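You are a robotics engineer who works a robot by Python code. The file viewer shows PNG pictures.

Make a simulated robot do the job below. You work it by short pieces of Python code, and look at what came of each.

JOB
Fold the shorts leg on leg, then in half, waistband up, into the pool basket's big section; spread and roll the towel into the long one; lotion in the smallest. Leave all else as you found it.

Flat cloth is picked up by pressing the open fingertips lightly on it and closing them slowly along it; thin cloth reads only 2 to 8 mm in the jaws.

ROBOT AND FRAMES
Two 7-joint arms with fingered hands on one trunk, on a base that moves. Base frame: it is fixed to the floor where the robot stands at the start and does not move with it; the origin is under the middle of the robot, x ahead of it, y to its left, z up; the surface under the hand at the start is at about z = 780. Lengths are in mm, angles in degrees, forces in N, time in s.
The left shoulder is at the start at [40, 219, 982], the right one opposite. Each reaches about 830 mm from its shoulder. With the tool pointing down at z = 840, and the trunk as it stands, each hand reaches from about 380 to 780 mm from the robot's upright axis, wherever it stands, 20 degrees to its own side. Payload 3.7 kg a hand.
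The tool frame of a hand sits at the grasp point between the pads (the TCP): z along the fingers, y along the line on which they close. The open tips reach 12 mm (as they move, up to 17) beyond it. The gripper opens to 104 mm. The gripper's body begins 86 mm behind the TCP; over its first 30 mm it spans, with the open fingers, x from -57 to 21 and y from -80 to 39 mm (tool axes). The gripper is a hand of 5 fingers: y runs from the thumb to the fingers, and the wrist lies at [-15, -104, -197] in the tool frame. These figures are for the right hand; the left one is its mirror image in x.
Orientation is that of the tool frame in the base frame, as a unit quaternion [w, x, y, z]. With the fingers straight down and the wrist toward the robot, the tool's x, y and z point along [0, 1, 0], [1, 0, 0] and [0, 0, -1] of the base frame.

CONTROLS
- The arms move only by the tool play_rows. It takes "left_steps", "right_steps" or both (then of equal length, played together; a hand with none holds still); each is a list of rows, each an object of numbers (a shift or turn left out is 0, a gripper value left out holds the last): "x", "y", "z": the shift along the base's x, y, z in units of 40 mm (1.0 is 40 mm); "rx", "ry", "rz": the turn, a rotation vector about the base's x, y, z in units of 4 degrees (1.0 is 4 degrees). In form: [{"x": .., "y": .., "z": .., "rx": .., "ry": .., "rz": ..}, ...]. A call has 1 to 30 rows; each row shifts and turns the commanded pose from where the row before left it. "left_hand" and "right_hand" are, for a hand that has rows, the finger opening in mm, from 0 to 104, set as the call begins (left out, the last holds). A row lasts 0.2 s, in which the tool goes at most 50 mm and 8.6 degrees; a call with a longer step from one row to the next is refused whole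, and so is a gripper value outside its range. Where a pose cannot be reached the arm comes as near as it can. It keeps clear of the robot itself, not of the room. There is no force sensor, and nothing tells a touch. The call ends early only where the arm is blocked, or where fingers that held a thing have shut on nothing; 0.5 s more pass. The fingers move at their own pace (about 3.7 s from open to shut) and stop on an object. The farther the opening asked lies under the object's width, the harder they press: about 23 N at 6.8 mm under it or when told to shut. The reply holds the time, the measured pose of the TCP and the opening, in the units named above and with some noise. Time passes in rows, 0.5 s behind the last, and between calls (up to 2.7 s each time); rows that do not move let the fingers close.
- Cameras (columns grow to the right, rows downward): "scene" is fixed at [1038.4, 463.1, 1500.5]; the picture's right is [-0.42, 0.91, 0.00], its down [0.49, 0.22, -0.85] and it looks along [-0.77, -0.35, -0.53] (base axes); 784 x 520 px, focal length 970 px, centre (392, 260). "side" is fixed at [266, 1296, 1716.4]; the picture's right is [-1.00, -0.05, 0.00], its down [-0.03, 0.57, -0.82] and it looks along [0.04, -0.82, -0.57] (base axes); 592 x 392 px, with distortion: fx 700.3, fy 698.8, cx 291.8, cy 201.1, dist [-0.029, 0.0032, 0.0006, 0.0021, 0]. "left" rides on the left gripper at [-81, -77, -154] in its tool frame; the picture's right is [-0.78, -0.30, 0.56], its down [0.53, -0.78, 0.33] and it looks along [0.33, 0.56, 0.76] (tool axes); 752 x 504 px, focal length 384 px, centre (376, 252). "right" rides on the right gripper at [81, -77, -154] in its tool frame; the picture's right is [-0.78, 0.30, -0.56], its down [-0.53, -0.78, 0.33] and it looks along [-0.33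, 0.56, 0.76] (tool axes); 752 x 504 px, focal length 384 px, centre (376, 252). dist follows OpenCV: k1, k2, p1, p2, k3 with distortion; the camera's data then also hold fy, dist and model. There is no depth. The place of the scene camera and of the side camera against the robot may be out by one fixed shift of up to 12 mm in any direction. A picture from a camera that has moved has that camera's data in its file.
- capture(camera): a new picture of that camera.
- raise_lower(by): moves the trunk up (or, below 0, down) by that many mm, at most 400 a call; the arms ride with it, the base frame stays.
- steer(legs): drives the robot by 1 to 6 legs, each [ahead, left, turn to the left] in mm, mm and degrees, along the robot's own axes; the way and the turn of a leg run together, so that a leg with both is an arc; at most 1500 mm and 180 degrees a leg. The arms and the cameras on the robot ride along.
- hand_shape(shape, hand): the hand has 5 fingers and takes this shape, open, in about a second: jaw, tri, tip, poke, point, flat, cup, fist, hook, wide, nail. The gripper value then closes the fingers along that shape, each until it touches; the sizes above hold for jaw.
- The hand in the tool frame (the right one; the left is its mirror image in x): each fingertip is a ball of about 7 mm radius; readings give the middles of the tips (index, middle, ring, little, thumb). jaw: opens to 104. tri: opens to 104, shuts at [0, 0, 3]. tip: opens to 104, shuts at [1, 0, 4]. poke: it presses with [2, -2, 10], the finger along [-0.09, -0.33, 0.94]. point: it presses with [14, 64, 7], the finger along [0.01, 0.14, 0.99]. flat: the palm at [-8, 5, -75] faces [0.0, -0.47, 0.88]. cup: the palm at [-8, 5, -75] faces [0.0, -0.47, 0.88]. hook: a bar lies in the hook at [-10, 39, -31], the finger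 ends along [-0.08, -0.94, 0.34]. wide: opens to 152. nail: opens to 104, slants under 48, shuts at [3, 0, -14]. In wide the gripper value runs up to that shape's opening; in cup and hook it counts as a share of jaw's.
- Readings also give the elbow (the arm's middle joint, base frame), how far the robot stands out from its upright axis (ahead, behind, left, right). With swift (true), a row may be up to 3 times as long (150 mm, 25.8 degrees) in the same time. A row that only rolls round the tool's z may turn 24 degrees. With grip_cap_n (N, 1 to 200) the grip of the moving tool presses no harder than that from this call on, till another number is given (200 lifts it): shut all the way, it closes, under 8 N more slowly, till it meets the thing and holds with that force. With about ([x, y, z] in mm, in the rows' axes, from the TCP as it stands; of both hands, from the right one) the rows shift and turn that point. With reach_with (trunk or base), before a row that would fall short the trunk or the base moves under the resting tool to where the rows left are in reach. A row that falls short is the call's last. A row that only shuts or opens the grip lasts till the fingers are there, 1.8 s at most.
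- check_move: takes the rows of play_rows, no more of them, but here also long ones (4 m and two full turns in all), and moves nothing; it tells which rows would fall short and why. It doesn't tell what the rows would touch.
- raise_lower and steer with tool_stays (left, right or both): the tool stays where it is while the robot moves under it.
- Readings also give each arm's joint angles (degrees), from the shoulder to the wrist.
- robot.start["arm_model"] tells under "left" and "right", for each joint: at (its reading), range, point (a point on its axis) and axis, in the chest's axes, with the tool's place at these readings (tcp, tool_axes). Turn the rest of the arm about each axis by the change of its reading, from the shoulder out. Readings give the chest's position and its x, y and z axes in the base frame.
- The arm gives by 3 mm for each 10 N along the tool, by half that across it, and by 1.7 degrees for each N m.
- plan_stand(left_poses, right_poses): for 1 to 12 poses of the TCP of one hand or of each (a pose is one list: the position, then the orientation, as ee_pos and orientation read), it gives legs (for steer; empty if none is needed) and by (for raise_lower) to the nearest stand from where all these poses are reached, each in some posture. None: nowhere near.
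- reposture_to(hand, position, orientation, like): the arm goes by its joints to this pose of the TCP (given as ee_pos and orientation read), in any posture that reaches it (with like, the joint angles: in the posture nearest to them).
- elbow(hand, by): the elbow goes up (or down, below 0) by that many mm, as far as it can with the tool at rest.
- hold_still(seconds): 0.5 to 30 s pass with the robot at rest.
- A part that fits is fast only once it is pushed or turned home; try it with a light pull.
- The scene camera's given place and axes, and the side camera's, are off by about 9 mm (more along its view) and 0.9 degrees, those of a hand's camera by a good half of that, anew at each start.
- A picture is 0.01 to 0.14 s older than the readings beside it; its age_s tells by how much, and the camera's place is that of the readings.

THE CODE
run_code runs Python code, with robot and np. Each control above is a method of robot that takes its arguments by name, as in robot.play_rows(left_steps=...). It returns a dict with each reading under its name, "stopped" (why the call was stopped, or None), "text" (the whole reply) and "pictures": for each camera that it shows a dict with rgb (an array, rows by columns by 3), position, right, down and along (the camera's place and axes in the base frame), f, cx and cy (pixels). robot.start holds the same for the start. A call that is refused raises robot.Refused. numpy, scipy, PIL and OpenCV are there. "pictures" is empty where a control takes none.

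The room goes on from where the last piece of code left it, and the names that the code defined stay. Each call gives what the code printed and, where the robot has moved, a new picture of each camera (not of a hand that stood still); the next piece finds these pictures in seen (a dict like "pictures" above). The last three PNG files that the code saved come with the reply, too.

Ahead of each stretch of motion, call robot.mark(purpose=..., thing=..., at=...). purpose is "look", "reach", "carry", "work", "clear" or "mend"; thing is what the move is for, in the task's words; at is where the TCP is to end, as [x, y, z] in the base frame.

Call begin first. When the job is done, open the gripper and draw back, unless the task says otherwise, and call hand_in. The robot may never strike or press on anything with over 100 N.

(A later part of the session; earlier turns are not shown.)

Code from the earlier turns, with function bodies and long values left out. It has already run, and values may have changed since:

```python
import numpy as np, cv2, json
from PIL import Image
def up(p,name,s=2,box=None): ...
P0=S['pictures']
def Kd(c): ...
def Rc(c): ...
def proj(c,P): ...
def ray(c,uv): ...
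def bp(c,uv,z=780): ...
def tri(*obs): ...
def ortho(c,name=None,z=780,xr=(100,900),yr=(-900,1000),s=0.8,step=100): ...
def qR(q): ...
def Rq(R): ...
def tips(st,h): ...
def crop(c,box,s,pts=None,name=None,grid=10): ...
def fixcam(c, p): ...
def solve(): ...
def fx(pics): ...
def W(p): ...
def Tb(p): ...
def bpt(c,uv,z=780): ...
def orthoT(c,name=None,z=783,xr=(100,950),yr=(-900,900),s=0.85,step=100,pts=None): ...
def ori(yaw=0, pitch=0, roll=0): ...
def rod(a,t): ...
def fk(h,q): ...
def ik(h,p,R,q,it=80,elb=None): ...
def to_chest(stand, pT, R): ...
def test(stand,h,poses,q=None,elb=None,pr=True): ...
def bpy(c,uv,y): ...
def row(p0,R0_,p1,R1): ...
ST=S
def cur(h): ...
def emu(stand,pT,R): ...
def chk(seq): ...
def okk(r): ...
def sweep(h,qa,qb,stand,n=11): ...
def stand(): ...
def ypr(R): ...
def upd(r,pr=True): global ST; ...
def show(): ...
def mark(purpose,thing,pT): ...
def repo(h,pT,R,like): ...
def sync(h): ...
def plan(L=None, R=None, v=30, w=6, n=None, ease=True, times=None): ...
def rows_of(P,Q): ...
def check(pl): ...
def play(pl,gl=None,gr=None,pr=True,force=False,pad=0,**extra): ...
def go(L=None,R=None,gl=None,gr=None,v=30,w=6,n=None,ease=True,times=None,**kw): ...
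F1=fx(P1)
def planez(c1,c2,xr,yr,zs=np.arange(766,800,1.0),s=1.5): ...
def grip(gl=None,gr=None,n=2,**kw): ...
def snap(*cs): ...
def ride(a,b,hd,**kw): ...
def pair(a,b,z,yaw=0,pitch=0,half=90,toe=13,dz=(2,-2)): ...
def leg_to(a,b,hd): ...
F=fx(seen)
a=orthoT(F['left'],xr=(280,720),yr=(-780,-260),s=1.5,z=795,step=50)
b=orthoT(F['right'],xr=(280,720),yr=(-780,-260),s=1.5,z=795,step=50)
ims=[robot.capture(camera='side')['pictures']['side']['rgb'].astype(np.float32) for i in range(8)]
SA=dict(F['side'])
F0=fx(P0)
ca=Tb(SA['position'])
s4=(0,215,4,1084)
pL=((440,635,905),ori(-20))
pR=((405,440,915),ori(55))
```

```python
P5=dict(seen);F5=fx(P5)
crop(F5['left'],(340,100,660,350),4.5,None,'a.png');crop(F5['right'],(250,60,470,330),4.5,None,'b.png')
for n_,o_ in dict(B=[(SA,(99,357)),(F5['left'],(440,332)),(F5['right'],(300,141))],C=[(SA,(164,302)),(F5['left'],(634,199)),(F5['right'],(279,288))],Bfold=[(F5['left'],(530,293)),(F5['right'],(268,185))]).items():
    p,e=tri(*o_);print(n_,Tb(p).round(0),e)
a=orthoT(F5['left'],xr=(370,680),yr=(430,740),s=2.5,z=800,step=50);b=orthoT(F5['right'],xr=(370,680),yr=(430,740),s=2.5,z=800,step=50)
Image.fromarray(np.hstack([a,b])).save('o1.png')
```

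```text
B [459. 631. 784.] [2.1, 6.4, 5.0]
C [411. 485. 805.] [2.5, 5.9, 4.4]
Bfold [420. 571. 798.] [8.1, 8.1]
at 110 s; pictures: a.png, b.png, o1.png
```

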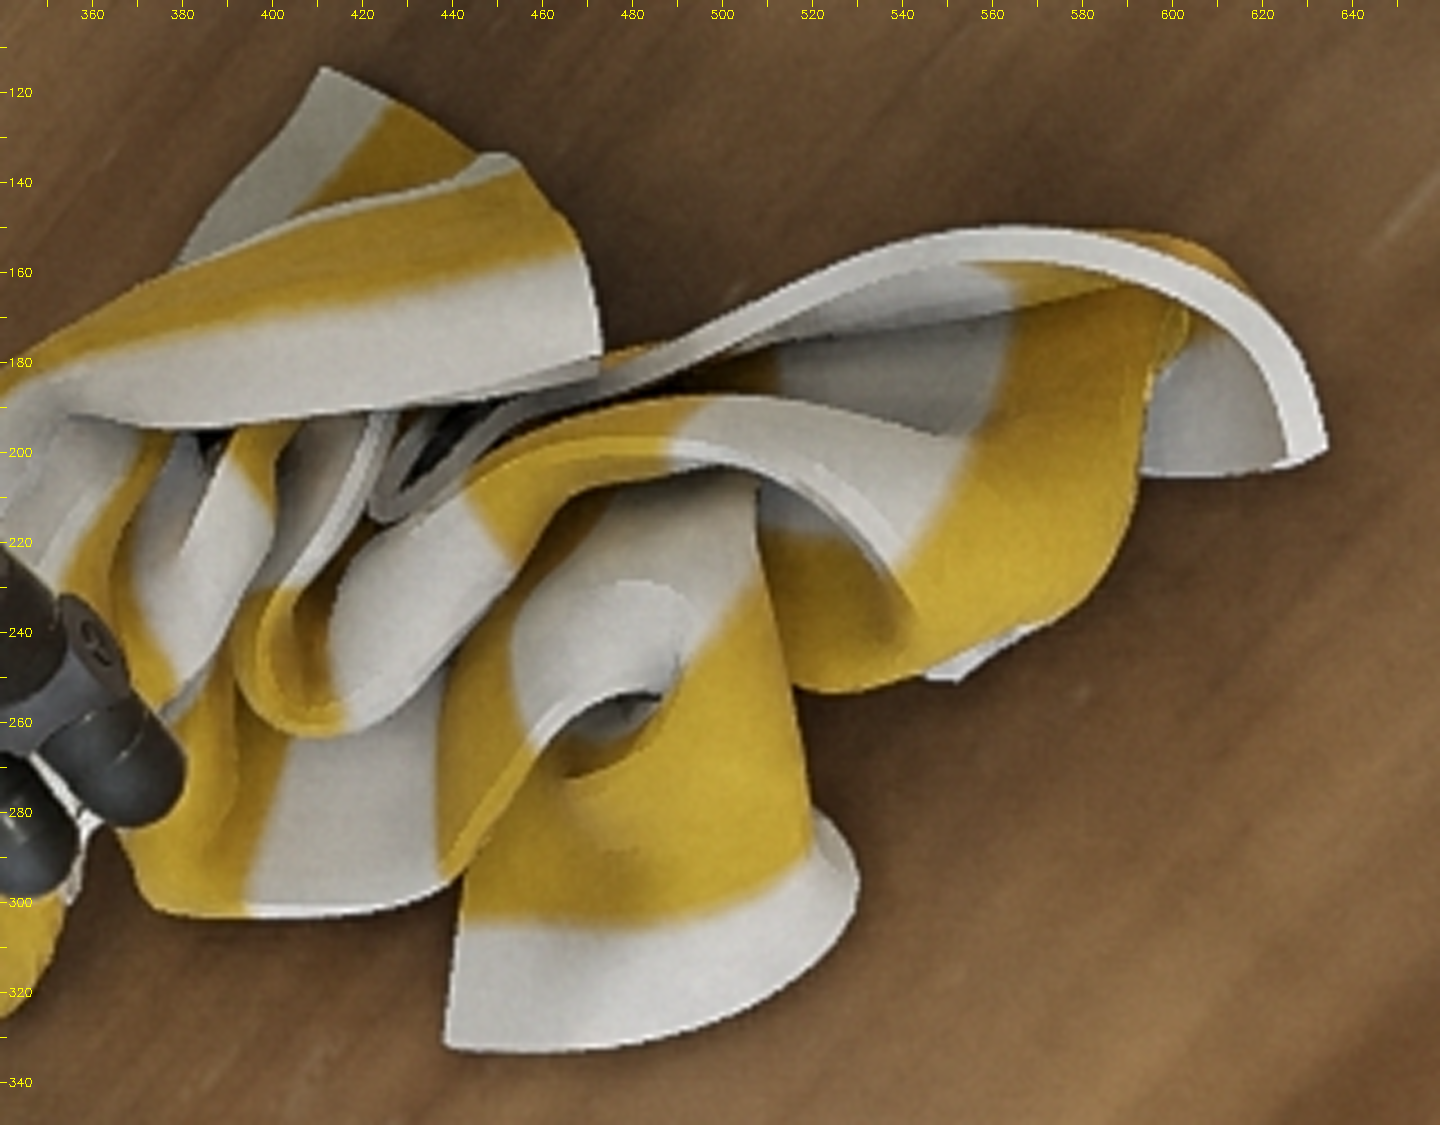

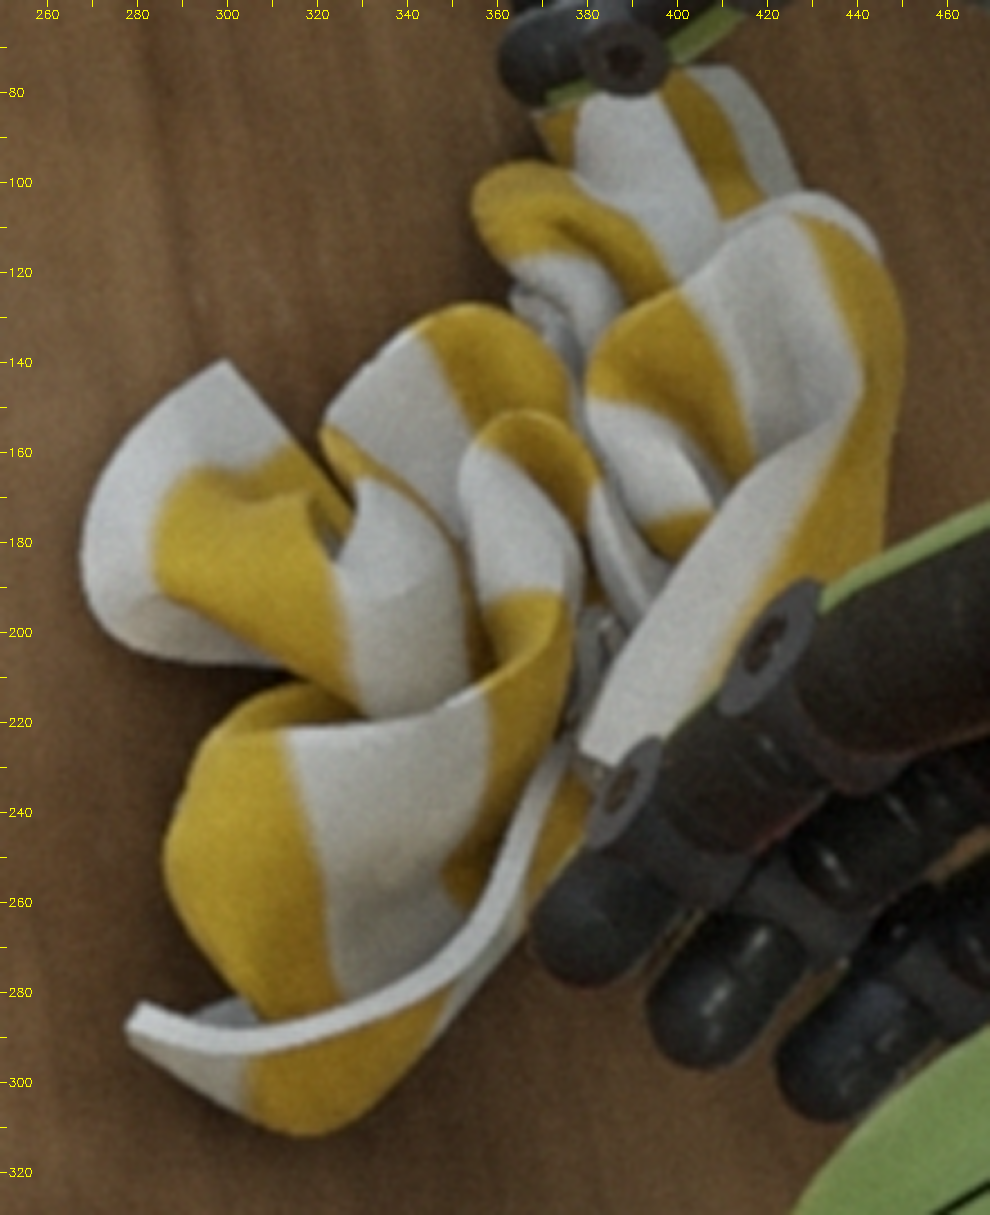

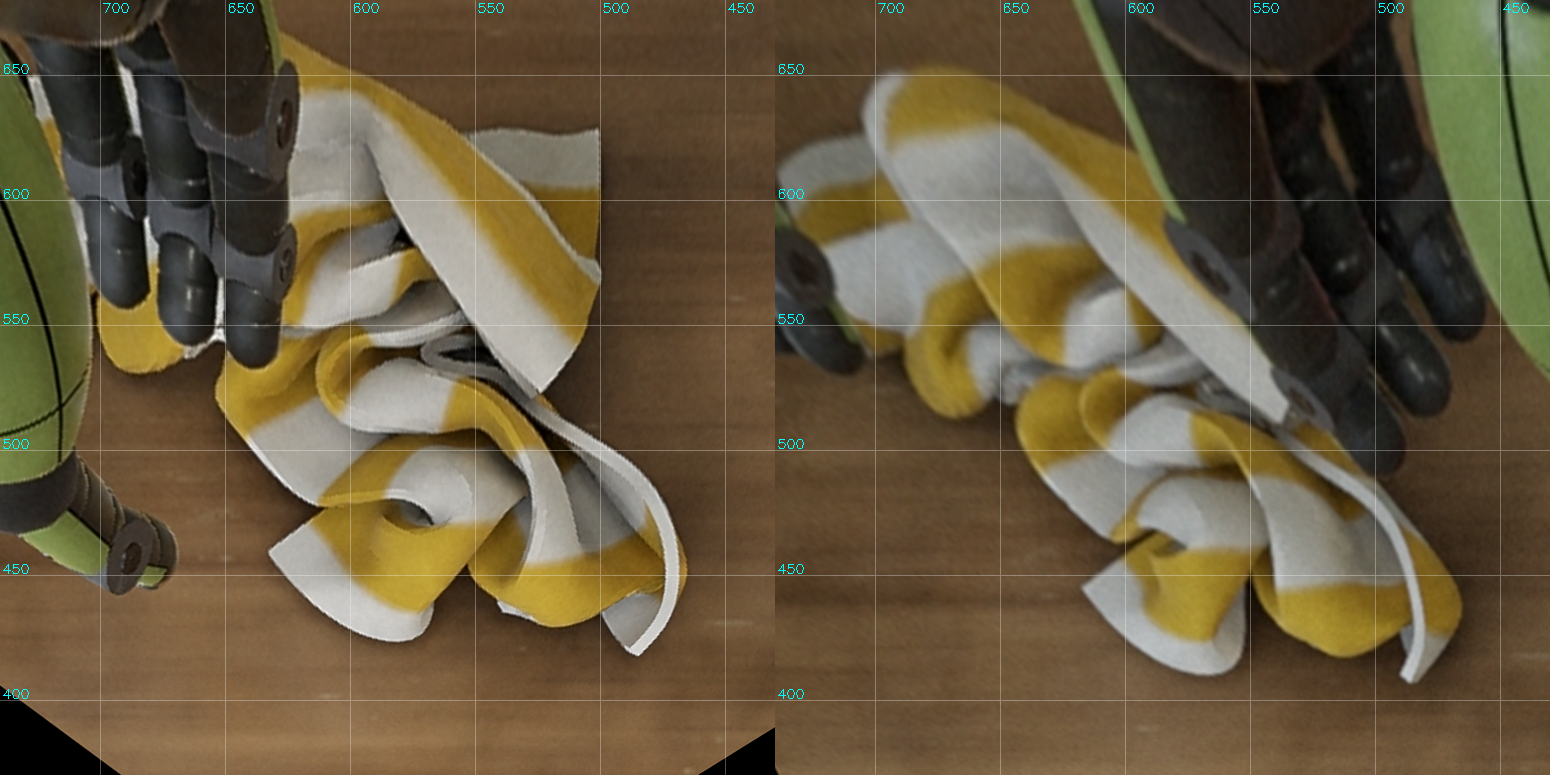

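```python
print(bpt(F5['left'],(440,332),786),bpt(F5['left'],(480,332),786),bpt(F5['left'],(515,317),788))
mark('reach','towel',(452,606,793))
r=go(L=[((448,612,845),ori(-58)),((452,606,808),ori(-60))],gl=36,v=24,w=7)
C=snap('left')
orthoT(C['left'],'o1.png',xr=(390,530),yr=(530,680),s=6,z=790,step=50,pts=Tb(tips(ST,'left')))
```

```text
[464.7 634.6 786. ] [441.2 613.6 786. ] [428.9 589.1 788. ]
left meas-cmd [-0.   1.1  0.5] tips z [804.2 804.  808.3 820.5 805.1]
left T [452.  607.1 808.5] ypr [-60.    0.1   0.1] grip 36.3 q [ 60.  70. -65.  85. 111. -64. -59.] elb [ 119.  732. 1030.]
right T [405.2 441.  915.1] ypr [55.  -0.2 -0.2] grip 40.3 q [ 89.  -3. -84.  90.  64. -69.  45.] elb [ 369.   53. 1084.]
t 112.6 stand (np.float64(-2.2), np.float64(213.7), 4.0, 1085.6)
at 113 s; pictures: scene, left, side, o1.png
```

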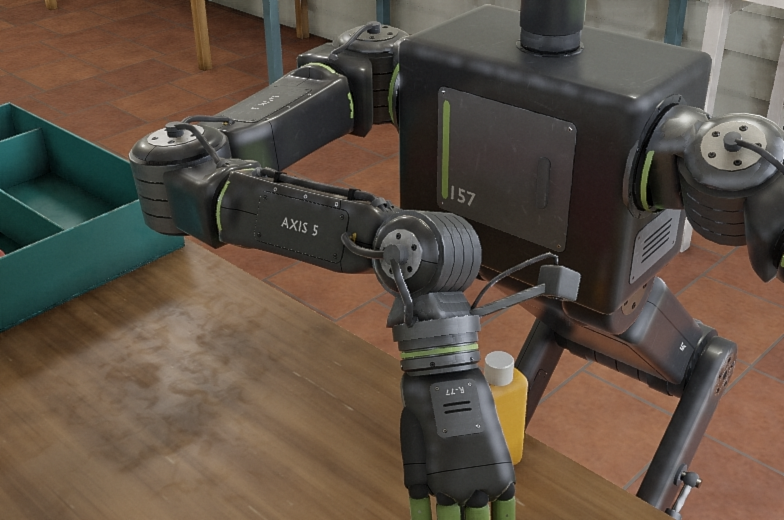

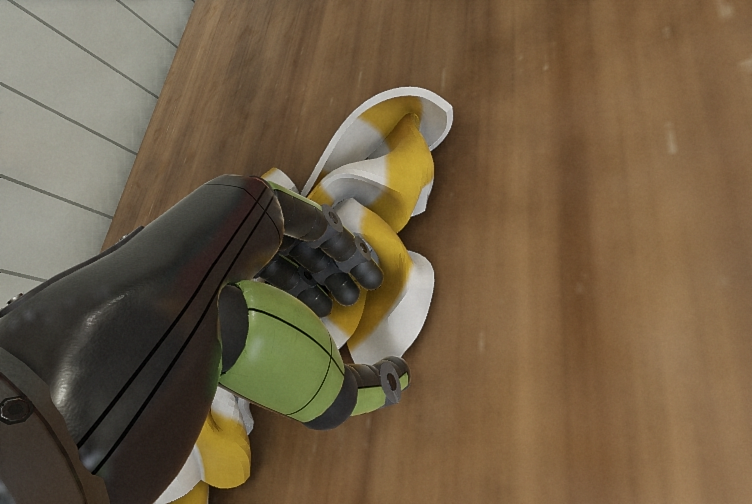

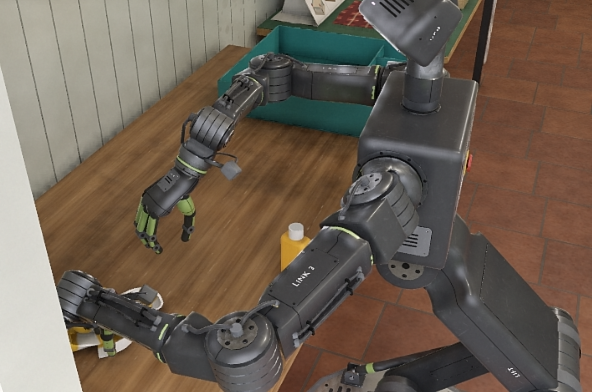

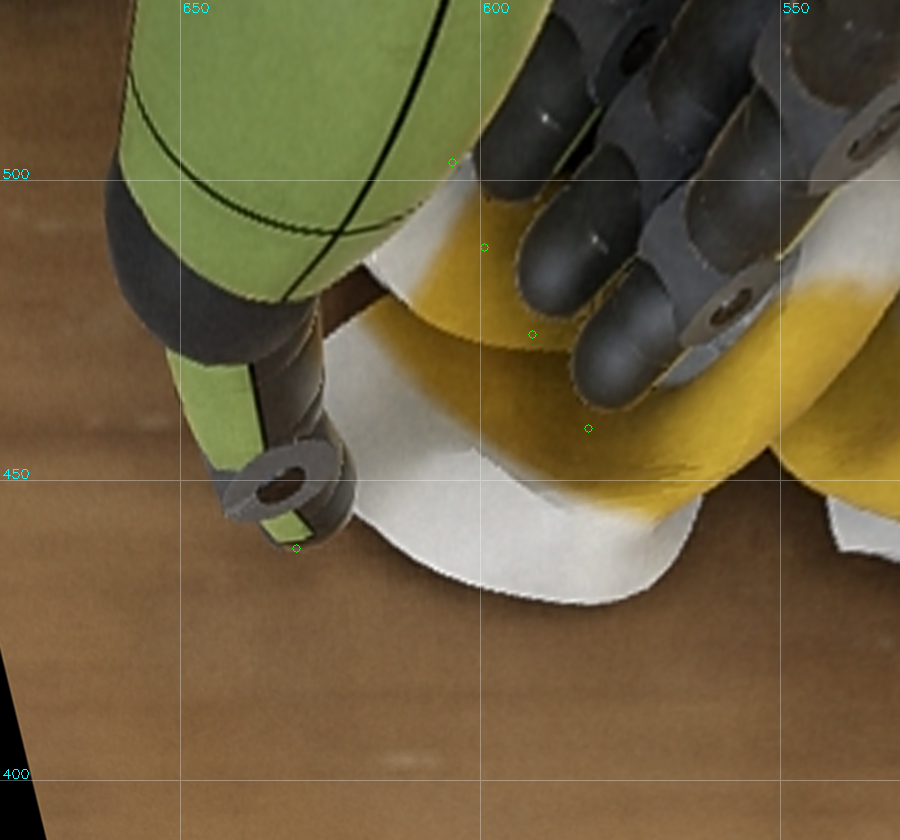

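```python
r=go(L=[((447,612,793),ori(-75))],n=4)
mark('work','towel',(447,612,793))
grip(gl=0,n=3)
print(ST['left_fingertips'])
```

```text
left meas-cmd [ 3.4 -0.7  7.3] tips z [796.3 797.7 801.2 813.3 796.5]
left T [450.4 611.3 800.3] ypr [-75.1   1.    0.8] grip 37.4 q [ 60.  65. -63.  76. 115. -75. -77.] elb [ 141.  722. 1019.]
right T [405.1 440.6 915.1] ypr [55.  -0.2 -0.2] grip 40.3 q [ 89.  -3. -84.  90.  64. -69.  45.] elb [ 369.   53. 1084.]
t 114.1 stand (np.float64(-2.1), np.float64(213.7), 4.0, 1085.6)
left T [448.6 611.3 800.5] ypr [-75.4   0.8   0.5] grip 0.0 q [ 60.  65. -63.  76. 115. -75. -77.] elb [ 141.  722. 1019.]
right T [405.  440.7 915.2] ypr [55.  -0.1 -0.1] grip 40.3 q [ 89.  -3. -84.  90.  64. -69.  45.] elb [ 368.   54. 1084.]
t 117.2 stand (np.float64(-2.2), np.float64(213.6), 4.0, 1085.8)
[[-8.3, 15.0, 5.0], [11.2, 16.0, 2.2], [28.3, 9.0, -0.4], [43.6, 10.1, -11.9], [-0.7, -0.1, 2.0]]
at 117 s; pictures: scene, left, side
```

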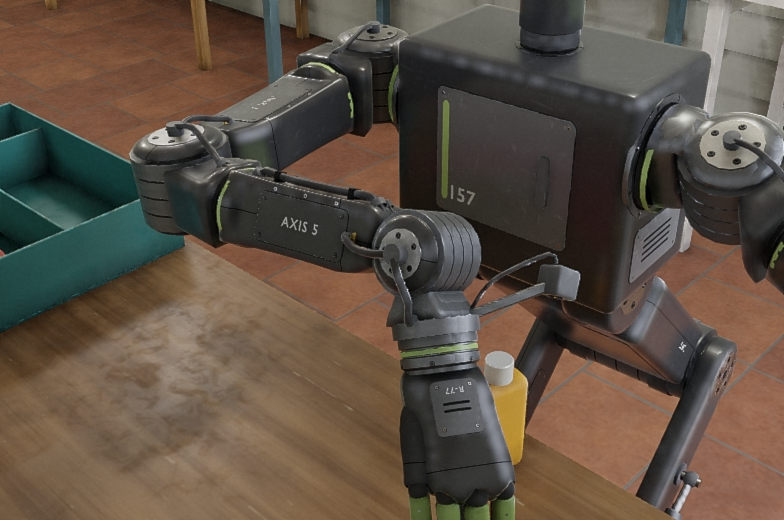

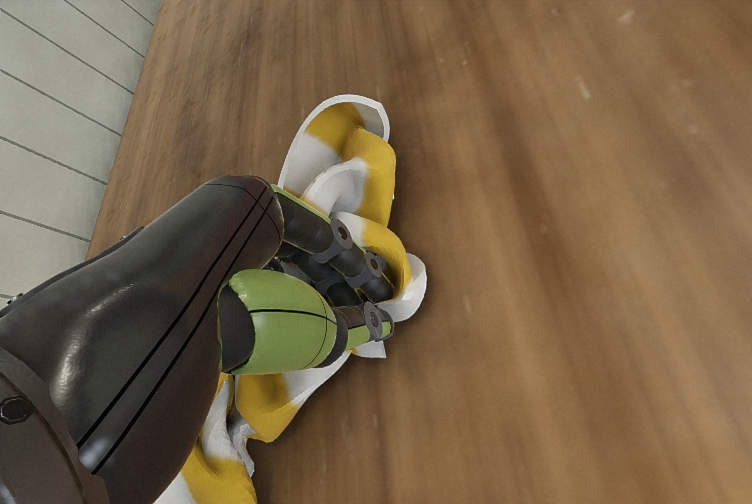

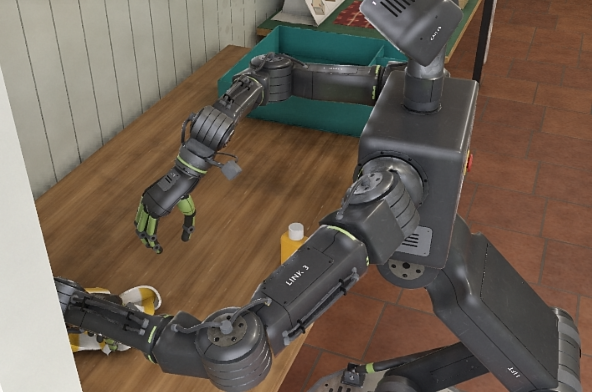

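```python
mark('work','towel',(420,665,890))
r=go(L=[((440,622,835),ori(-68)),((420,665,890),ori(-40))],v=18)
C=snap('left','right','side')
crop(C['right'],(200,0,480,340),4,None,'a.png')
```

```text
left meas-cmd [0.5 1.  0.6] tips z [885.4 887.  892.1 902.5 887.7]
left T [420.5 666.  890.6] ypr [-40.    0.4  -0.1] grip 0.0 q [ 62.  84. -59.  94. 110. -64. -39.] elb [  55.  750. 1071.]
right T [405.2 440.6 914.8] ypr [55.  -0.1 -0.1] grip 40.3 q [ 89.  -2. -84.  90.  64. -69.  45.] elb [ 369.   52. 1084.]
t 119.6 stand (np.float64(-2.2), np.float64(213.6), 4.0, 1085.8)
at 120 s; pictures: scene, left, side, a.png
```

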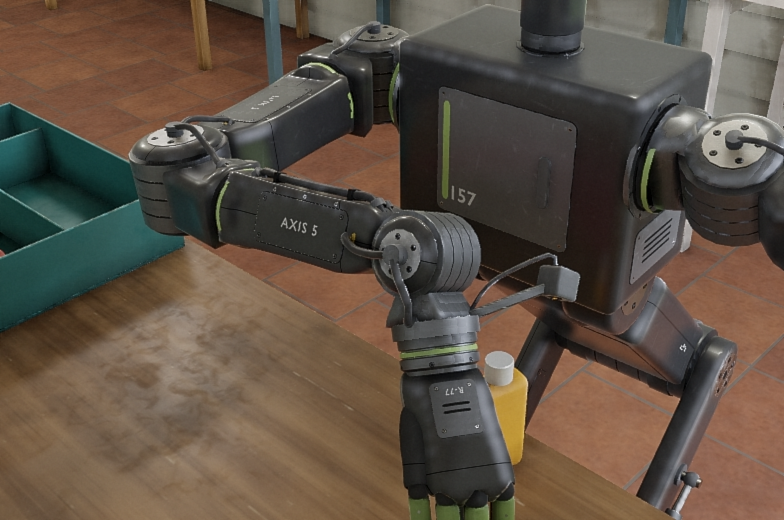

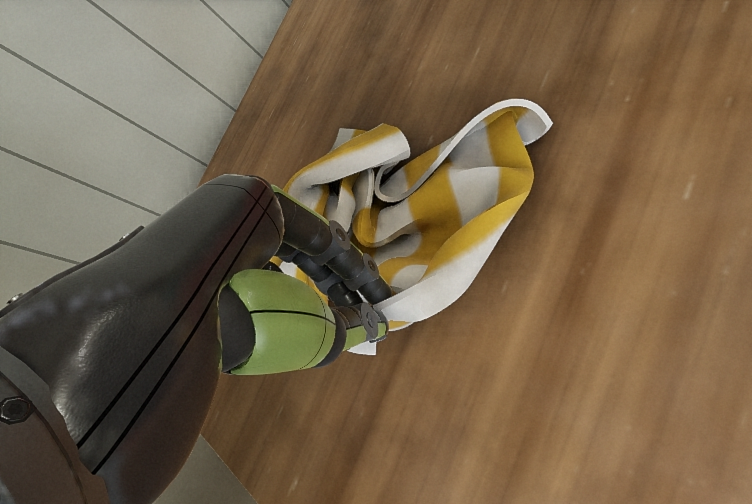

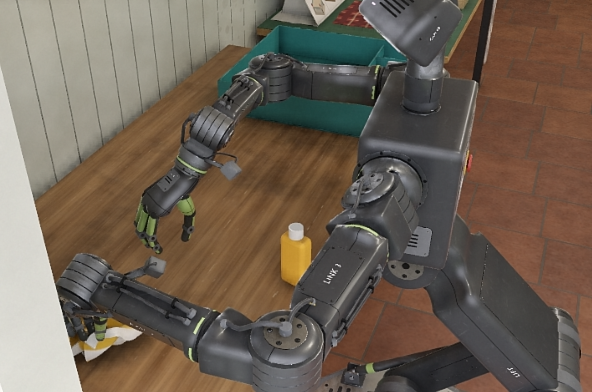

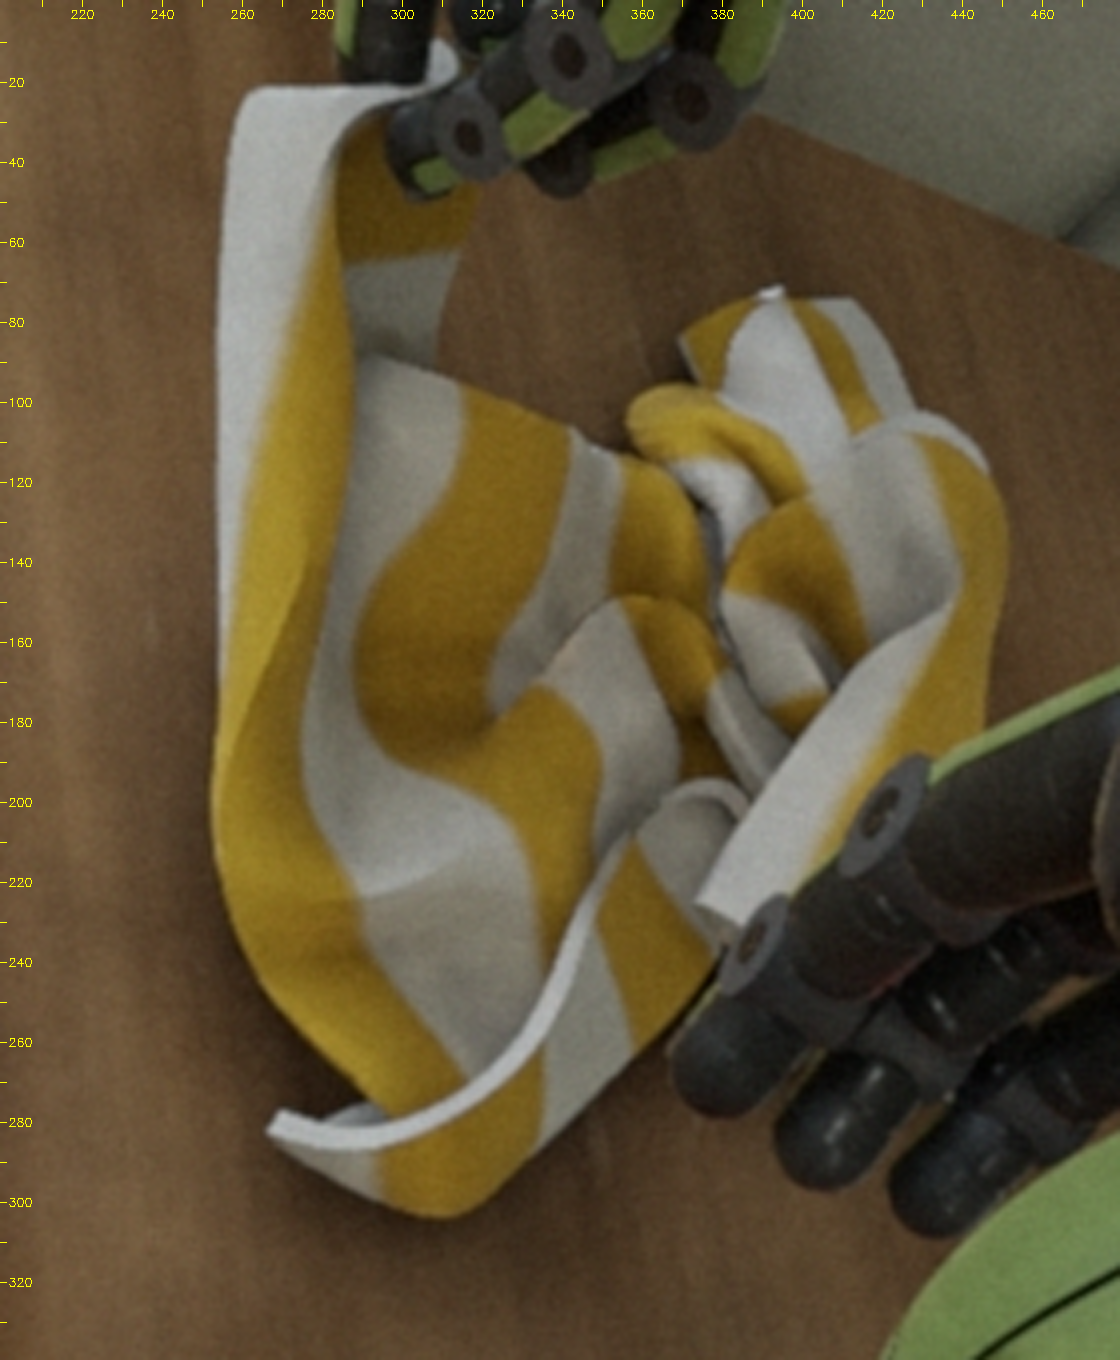

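```python
p,e=tri((C['right'],(268,281)),(C['left'],(551,124)));print(Tb(p).round(0),e)
for uv in[(268,281),(285,284),(300,282),(315,274),(330,258)]: print(uv,[bpt(C['right'],uv,z) for z in(805,815)])
for uv in[(551,124),(540,107),(520,102),(500,106)]: print(uv,[bpt(C['left'],uv,z) for z in(810,820)])
a=orthoT(C['left'],xr=(370,520),yr=(440,590),s=5,z=805,step=50);b=orthoT(C['right'],xr=(370,520),yr=(440,590),s=5,z=800,step=50)
Image.fromarray(np.hstack([a,b])).save('o1.png')
crop(C['left'],(430,80,580,230),7,None,'a.png')
```

```text
[406. 492. 800.] [5.2, 5.2]
(268, 281) [array([398.6, 490.2, 805. ]), array([394.8, 487.6, 815. ])]
(285, 284) [array([410.8, 487.3, 805. ]), array([406.5, 484.8, 815. ])]
(300, 282) [array([422.6, 488.1, 805. ]), array([417.9, 485.6, 815. ])]
(315, 274) [array([435.9, 493.7, 805. ]), array([430.7, 491. , 815. ])]
(330, 258) [array([451.4, 506.3, 805. ]), array([445.5, 503.1, 815. ])]
(551, 124) [array([407.4, 497.9, 810. ]), array([403.2, 504.6, 820. ])]
(540, 107) [array([419.6, 484.5, 810. ]), array([414.9, 491.8, 820. ])]
(520, 102) [array([435.6, 480.3, 810. ]), array([430.3, 487.8, 820. ])]
(500, 106) [array([450. , 483.8, 810. ]), array([444., 491., 820.])]
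at 120 s; pictures: o1.png, a.png
```

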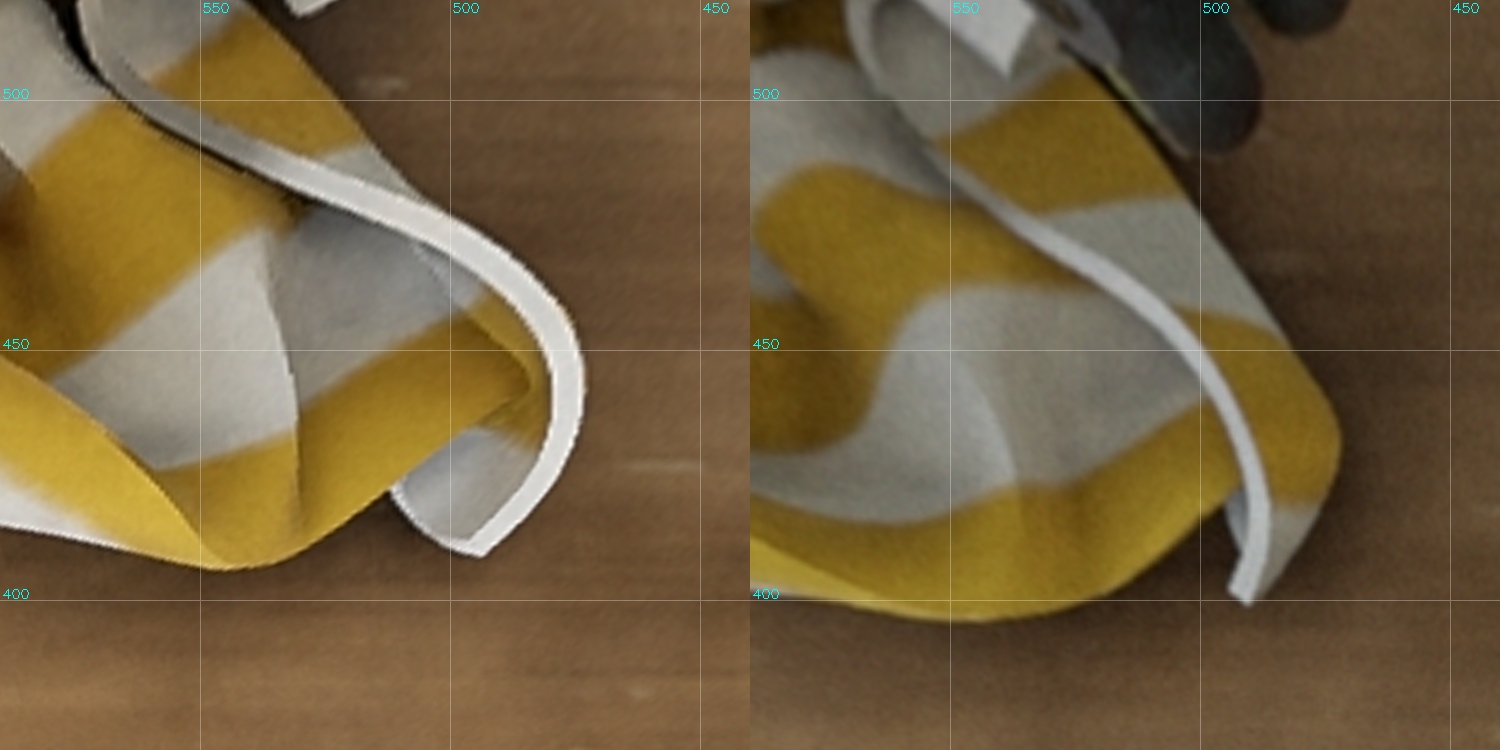

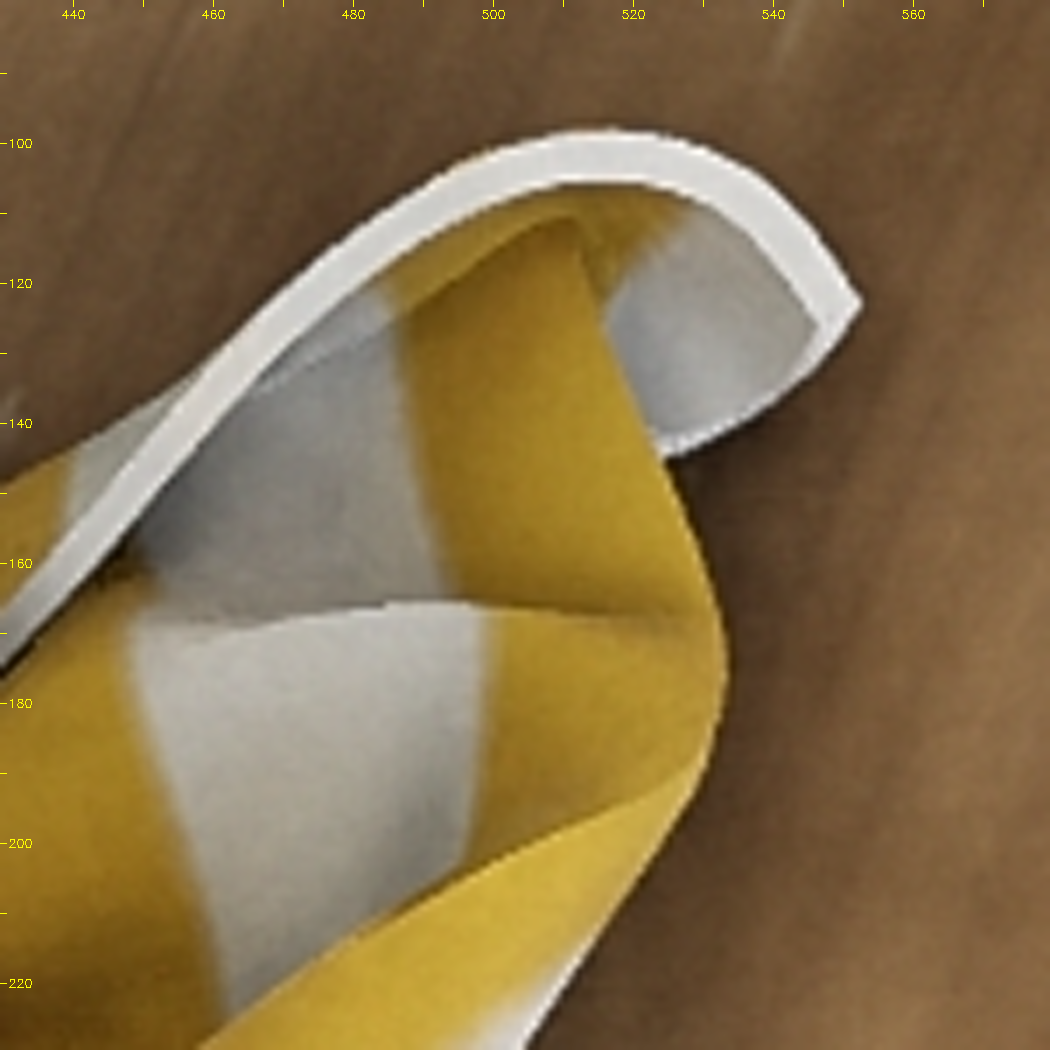

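```python
mark('reach','towel',(416,485,805))
r=go(R=[((414,480,860),ori(82,0,-10)),((416,485,805),ori(86,0,-12))],gr=32,v=22,w=7)
C=snap('left','right')
Image.fromarray(np.hstack([crop(C['left'],(400,20,640,260),3),crop(C['right'],(240,190,480,430),3)])).save('a.png')
```

```text
right meas-cmd [ 0.4  0.7 -0.3] tips z [799.7 803.2 810.9 825.6 801.7]
left T [420.5 665.6 890.2] ypr [-40.1   0.4  -0.1] grip 0.0 q [ 62.  83. -59.  94. 110. -64. -40.] elb [  55.  750. 1071.]
right T [416.4 485.7 804.7] ypr [ 86.  -0. -12.] grip 31.8 q [ 80. -10. -94.  74.  66. -49.   4.] elb [ 354.   89. 1029.]
t 122.1 stand (np.float64(-2.2), np.float64(213.7), 4.0, 1085.8)
at 122 s; pictures: scene, right, side, a.png
```

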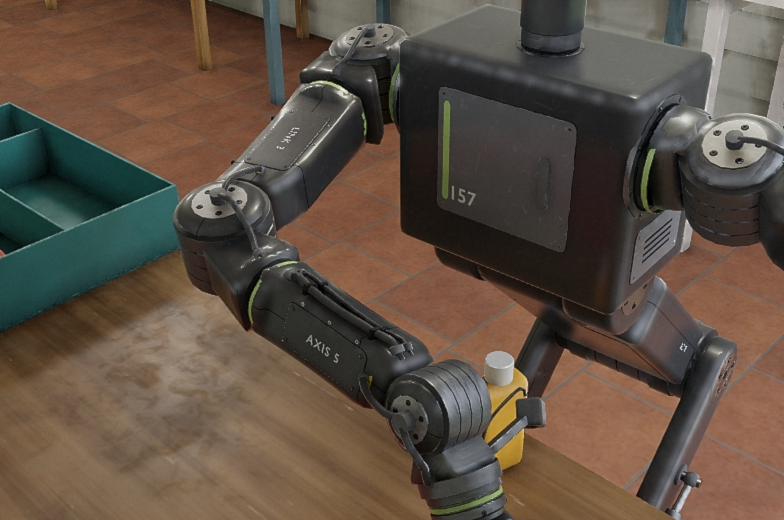

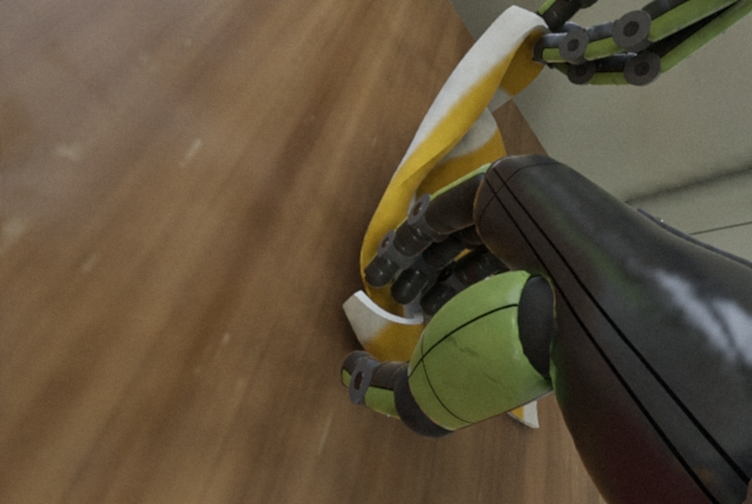

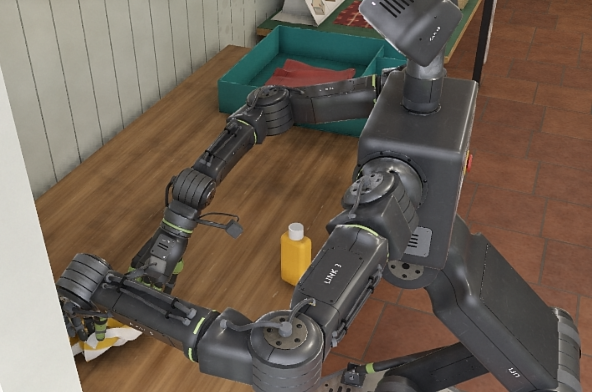

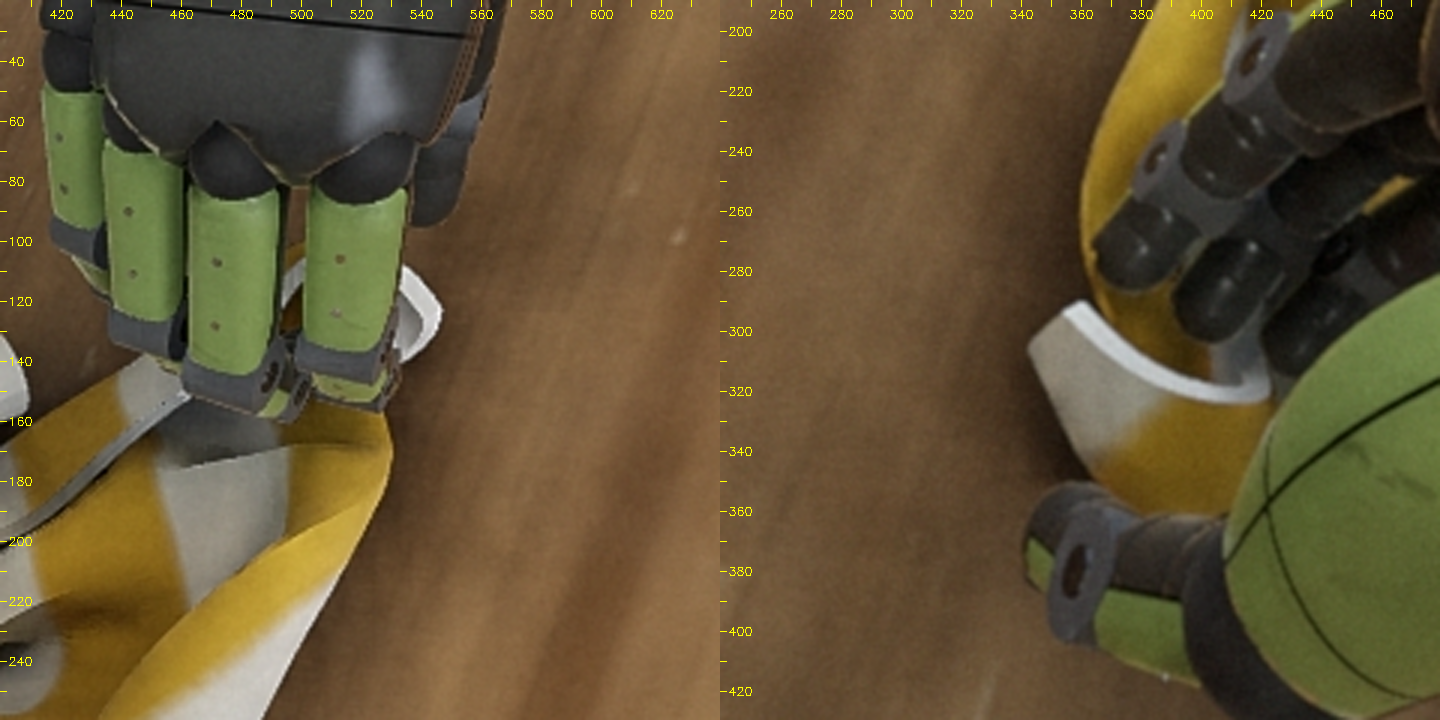

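```python
mark('work','towel',(414,484,801))
r=go(R=[((414,484,801),None)],gr=0,n=2,pad=6)
print(ST['right_fingertips'])
C=snap('left','right')
Image.fromarray(np.hstack([crop(C['left'],(400,20,640,260),3),crop(C['right'],(240,190,480,430),3)])).save('a.png')
```

```text
right meas-cmd [0.  0.5 0.2] tips z [796.3 798.7 806.  820.8 798.8]
left T [420.5 665.7 890.1] ypr [-40.1   0.4  -0.1] grip 0.0 q [ 62.  83. -59.  94. 110. -64. -40.] elb [  55.  750. 1071.]
right T [414.  484.5 801.2] ypr [ 86.  -0. -12.] grip 0.0 q [ 79.  -9. -94.  75.  65. -49.   5.] elb [ 355.   88. 1027.]
t 124.3 stand (np.float64(-2.2), np.float64(213.7), 4.0, 1085.8)
[[3.5, 2.2, 4.3], [-13.3, 3.2, 5.4], [-27.4, 0.1, 0.9], [-42.5, 2.1, -11.0], [-0.1, -8.5, 2.5]]
at 125 s; pictures: scene, right, side, a.png
```

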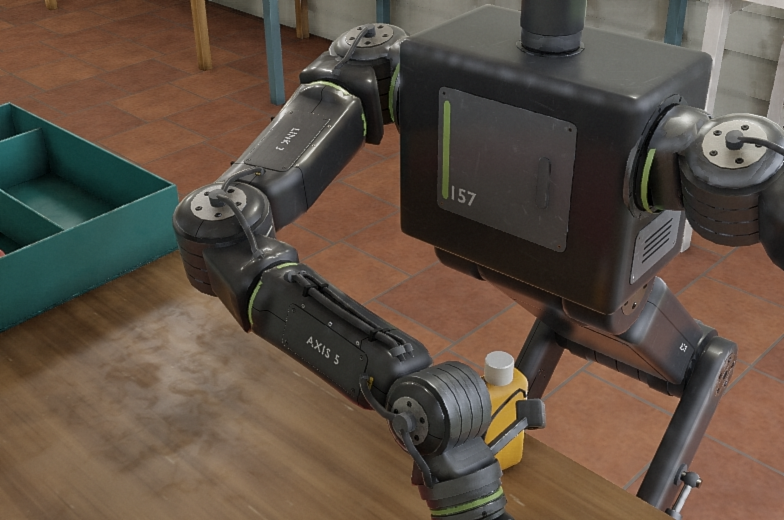

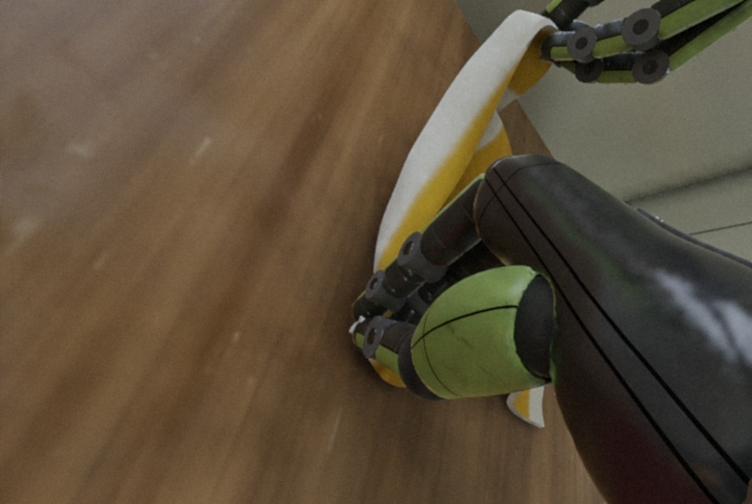

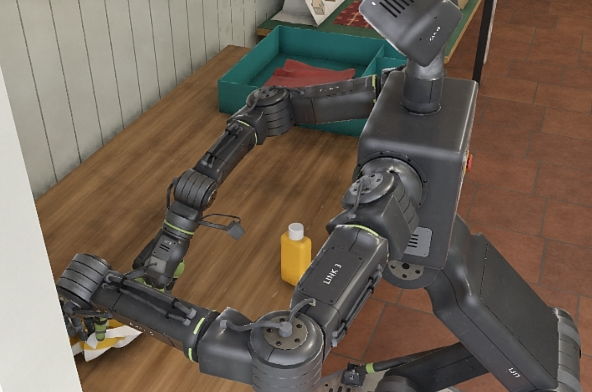

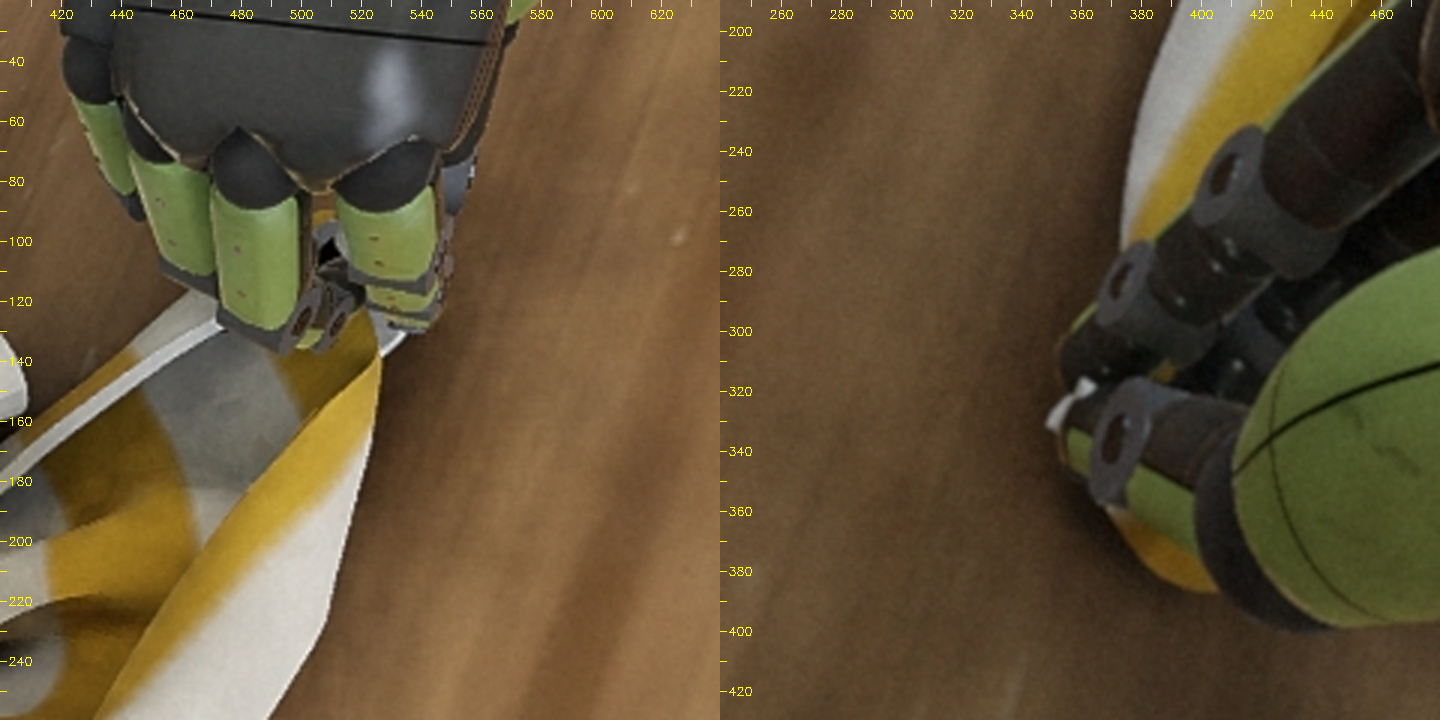

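```python
mark('work','towel',(430,420,1000))
r=go(L=[((422,655,905),None),((430,620,1000),ori(-35))],R=[((416,468,850),ori(82,0,-10)),((430,420,1000),ori(60,0,-4))],v=20)
C=snap('left','right','side','scene')
```

```text
left meas-cmd [ 0.5  0.6 -0.5] tips z [ 994.6  995.7 1001.  1011.3  996.6]
right meas-cmd [ 0.1  1.2 -0.5] tips z [ 994.9  996.1 1002.1 1013.5  998.1]
left T [430.5 620.6 999.5] ypr [-35.1  -0.1  -0.1] grip 0.0 q [ 80.  77. -57.  98. 103. -79. -18.] elb [  89.  745. 1081.]
right T [430.1 421.2 999.5] ypr [60.1 -0.2 -4.1] grip 0.0 q [103.   0. -84.  86.  80. -67.  33.] elb [ 362.   37. 1160.]
t 128.2 stand (np.float64(-2.2), np.float64(213.6), 4.0, 1084.3)
at 129 s; pictures: scene, right, left, side
```

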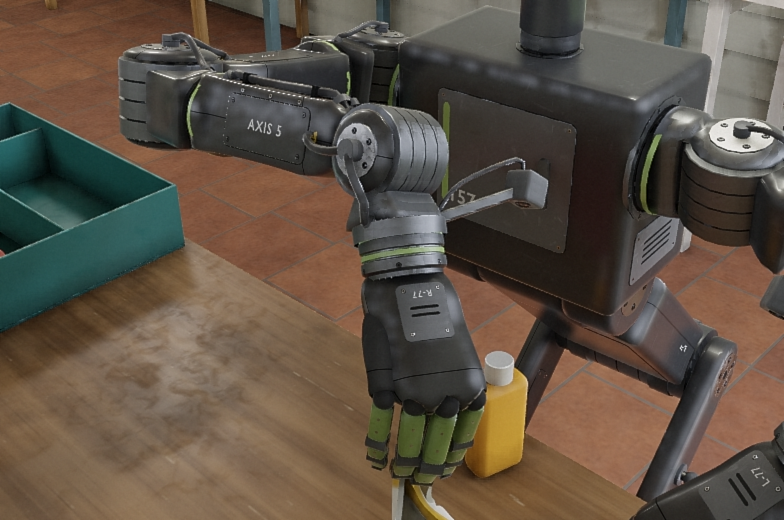

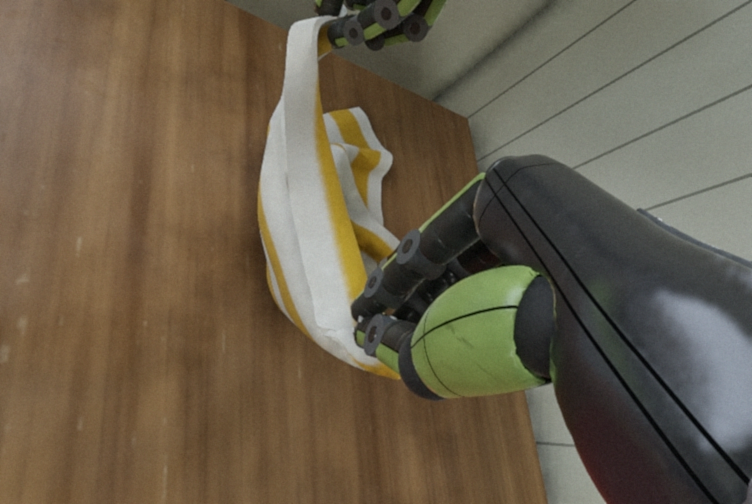

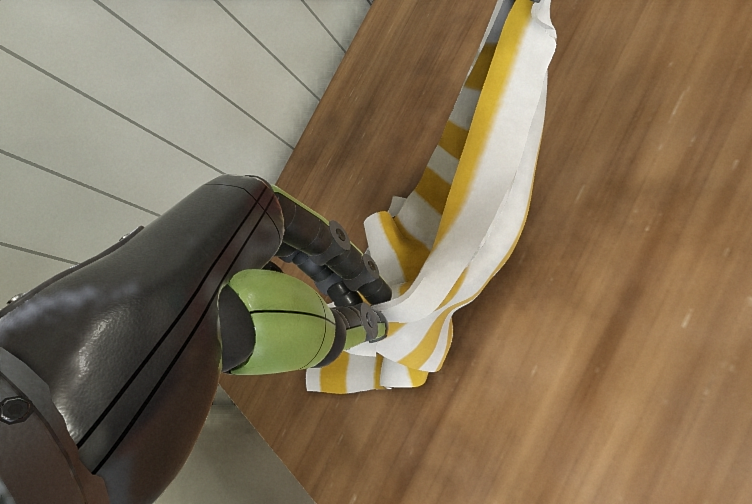

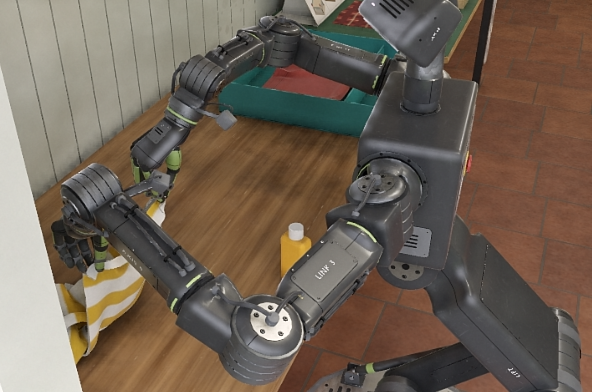

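```python
mark('work','towel',(520,110,1300))
w1=pair(480,420,1150,0,15,half=103,toe=25,dz=(0,0));w2=pair(530,215,1300,0,38,half=107,toe=12,dz=(0,0))
pl=plan(L=[w1[0],w2[0]],R=[w1[1],w2[1]],v=28,w=5)
r=play(pl)
C=snap('left','right','side','scene')
```

```text
left meas-cmd [0.2 0.6 0.3] tips z [1306.  1309.1 1307.6 1321.3 1299.7]
right meas-cmd [0.3 0.9 0.2] tips z [1296.8 1299.6 1303.9 1315.7 1295.5]
left T [ 530.2  322.6 1300.3] ypr [-9.6 37.5  7.2] grip 0.0 q [114.  28. -60.  96.  54. -86.  43.] elb [ 274.  584. 1214.]
right T [ 530.3  108.9 1300.2] ypr [ 9.5 37.  -7.5] grip 0.0 q [129.  39. -78. 101.  63. -82.  51.] elb [ 266. -174. 1253.]
t 134.3 stand (np.float64(-2.2), np.float64(213.7), 4.0, 1085.1)
at 135 s; pictures: scene, right, left, side
```

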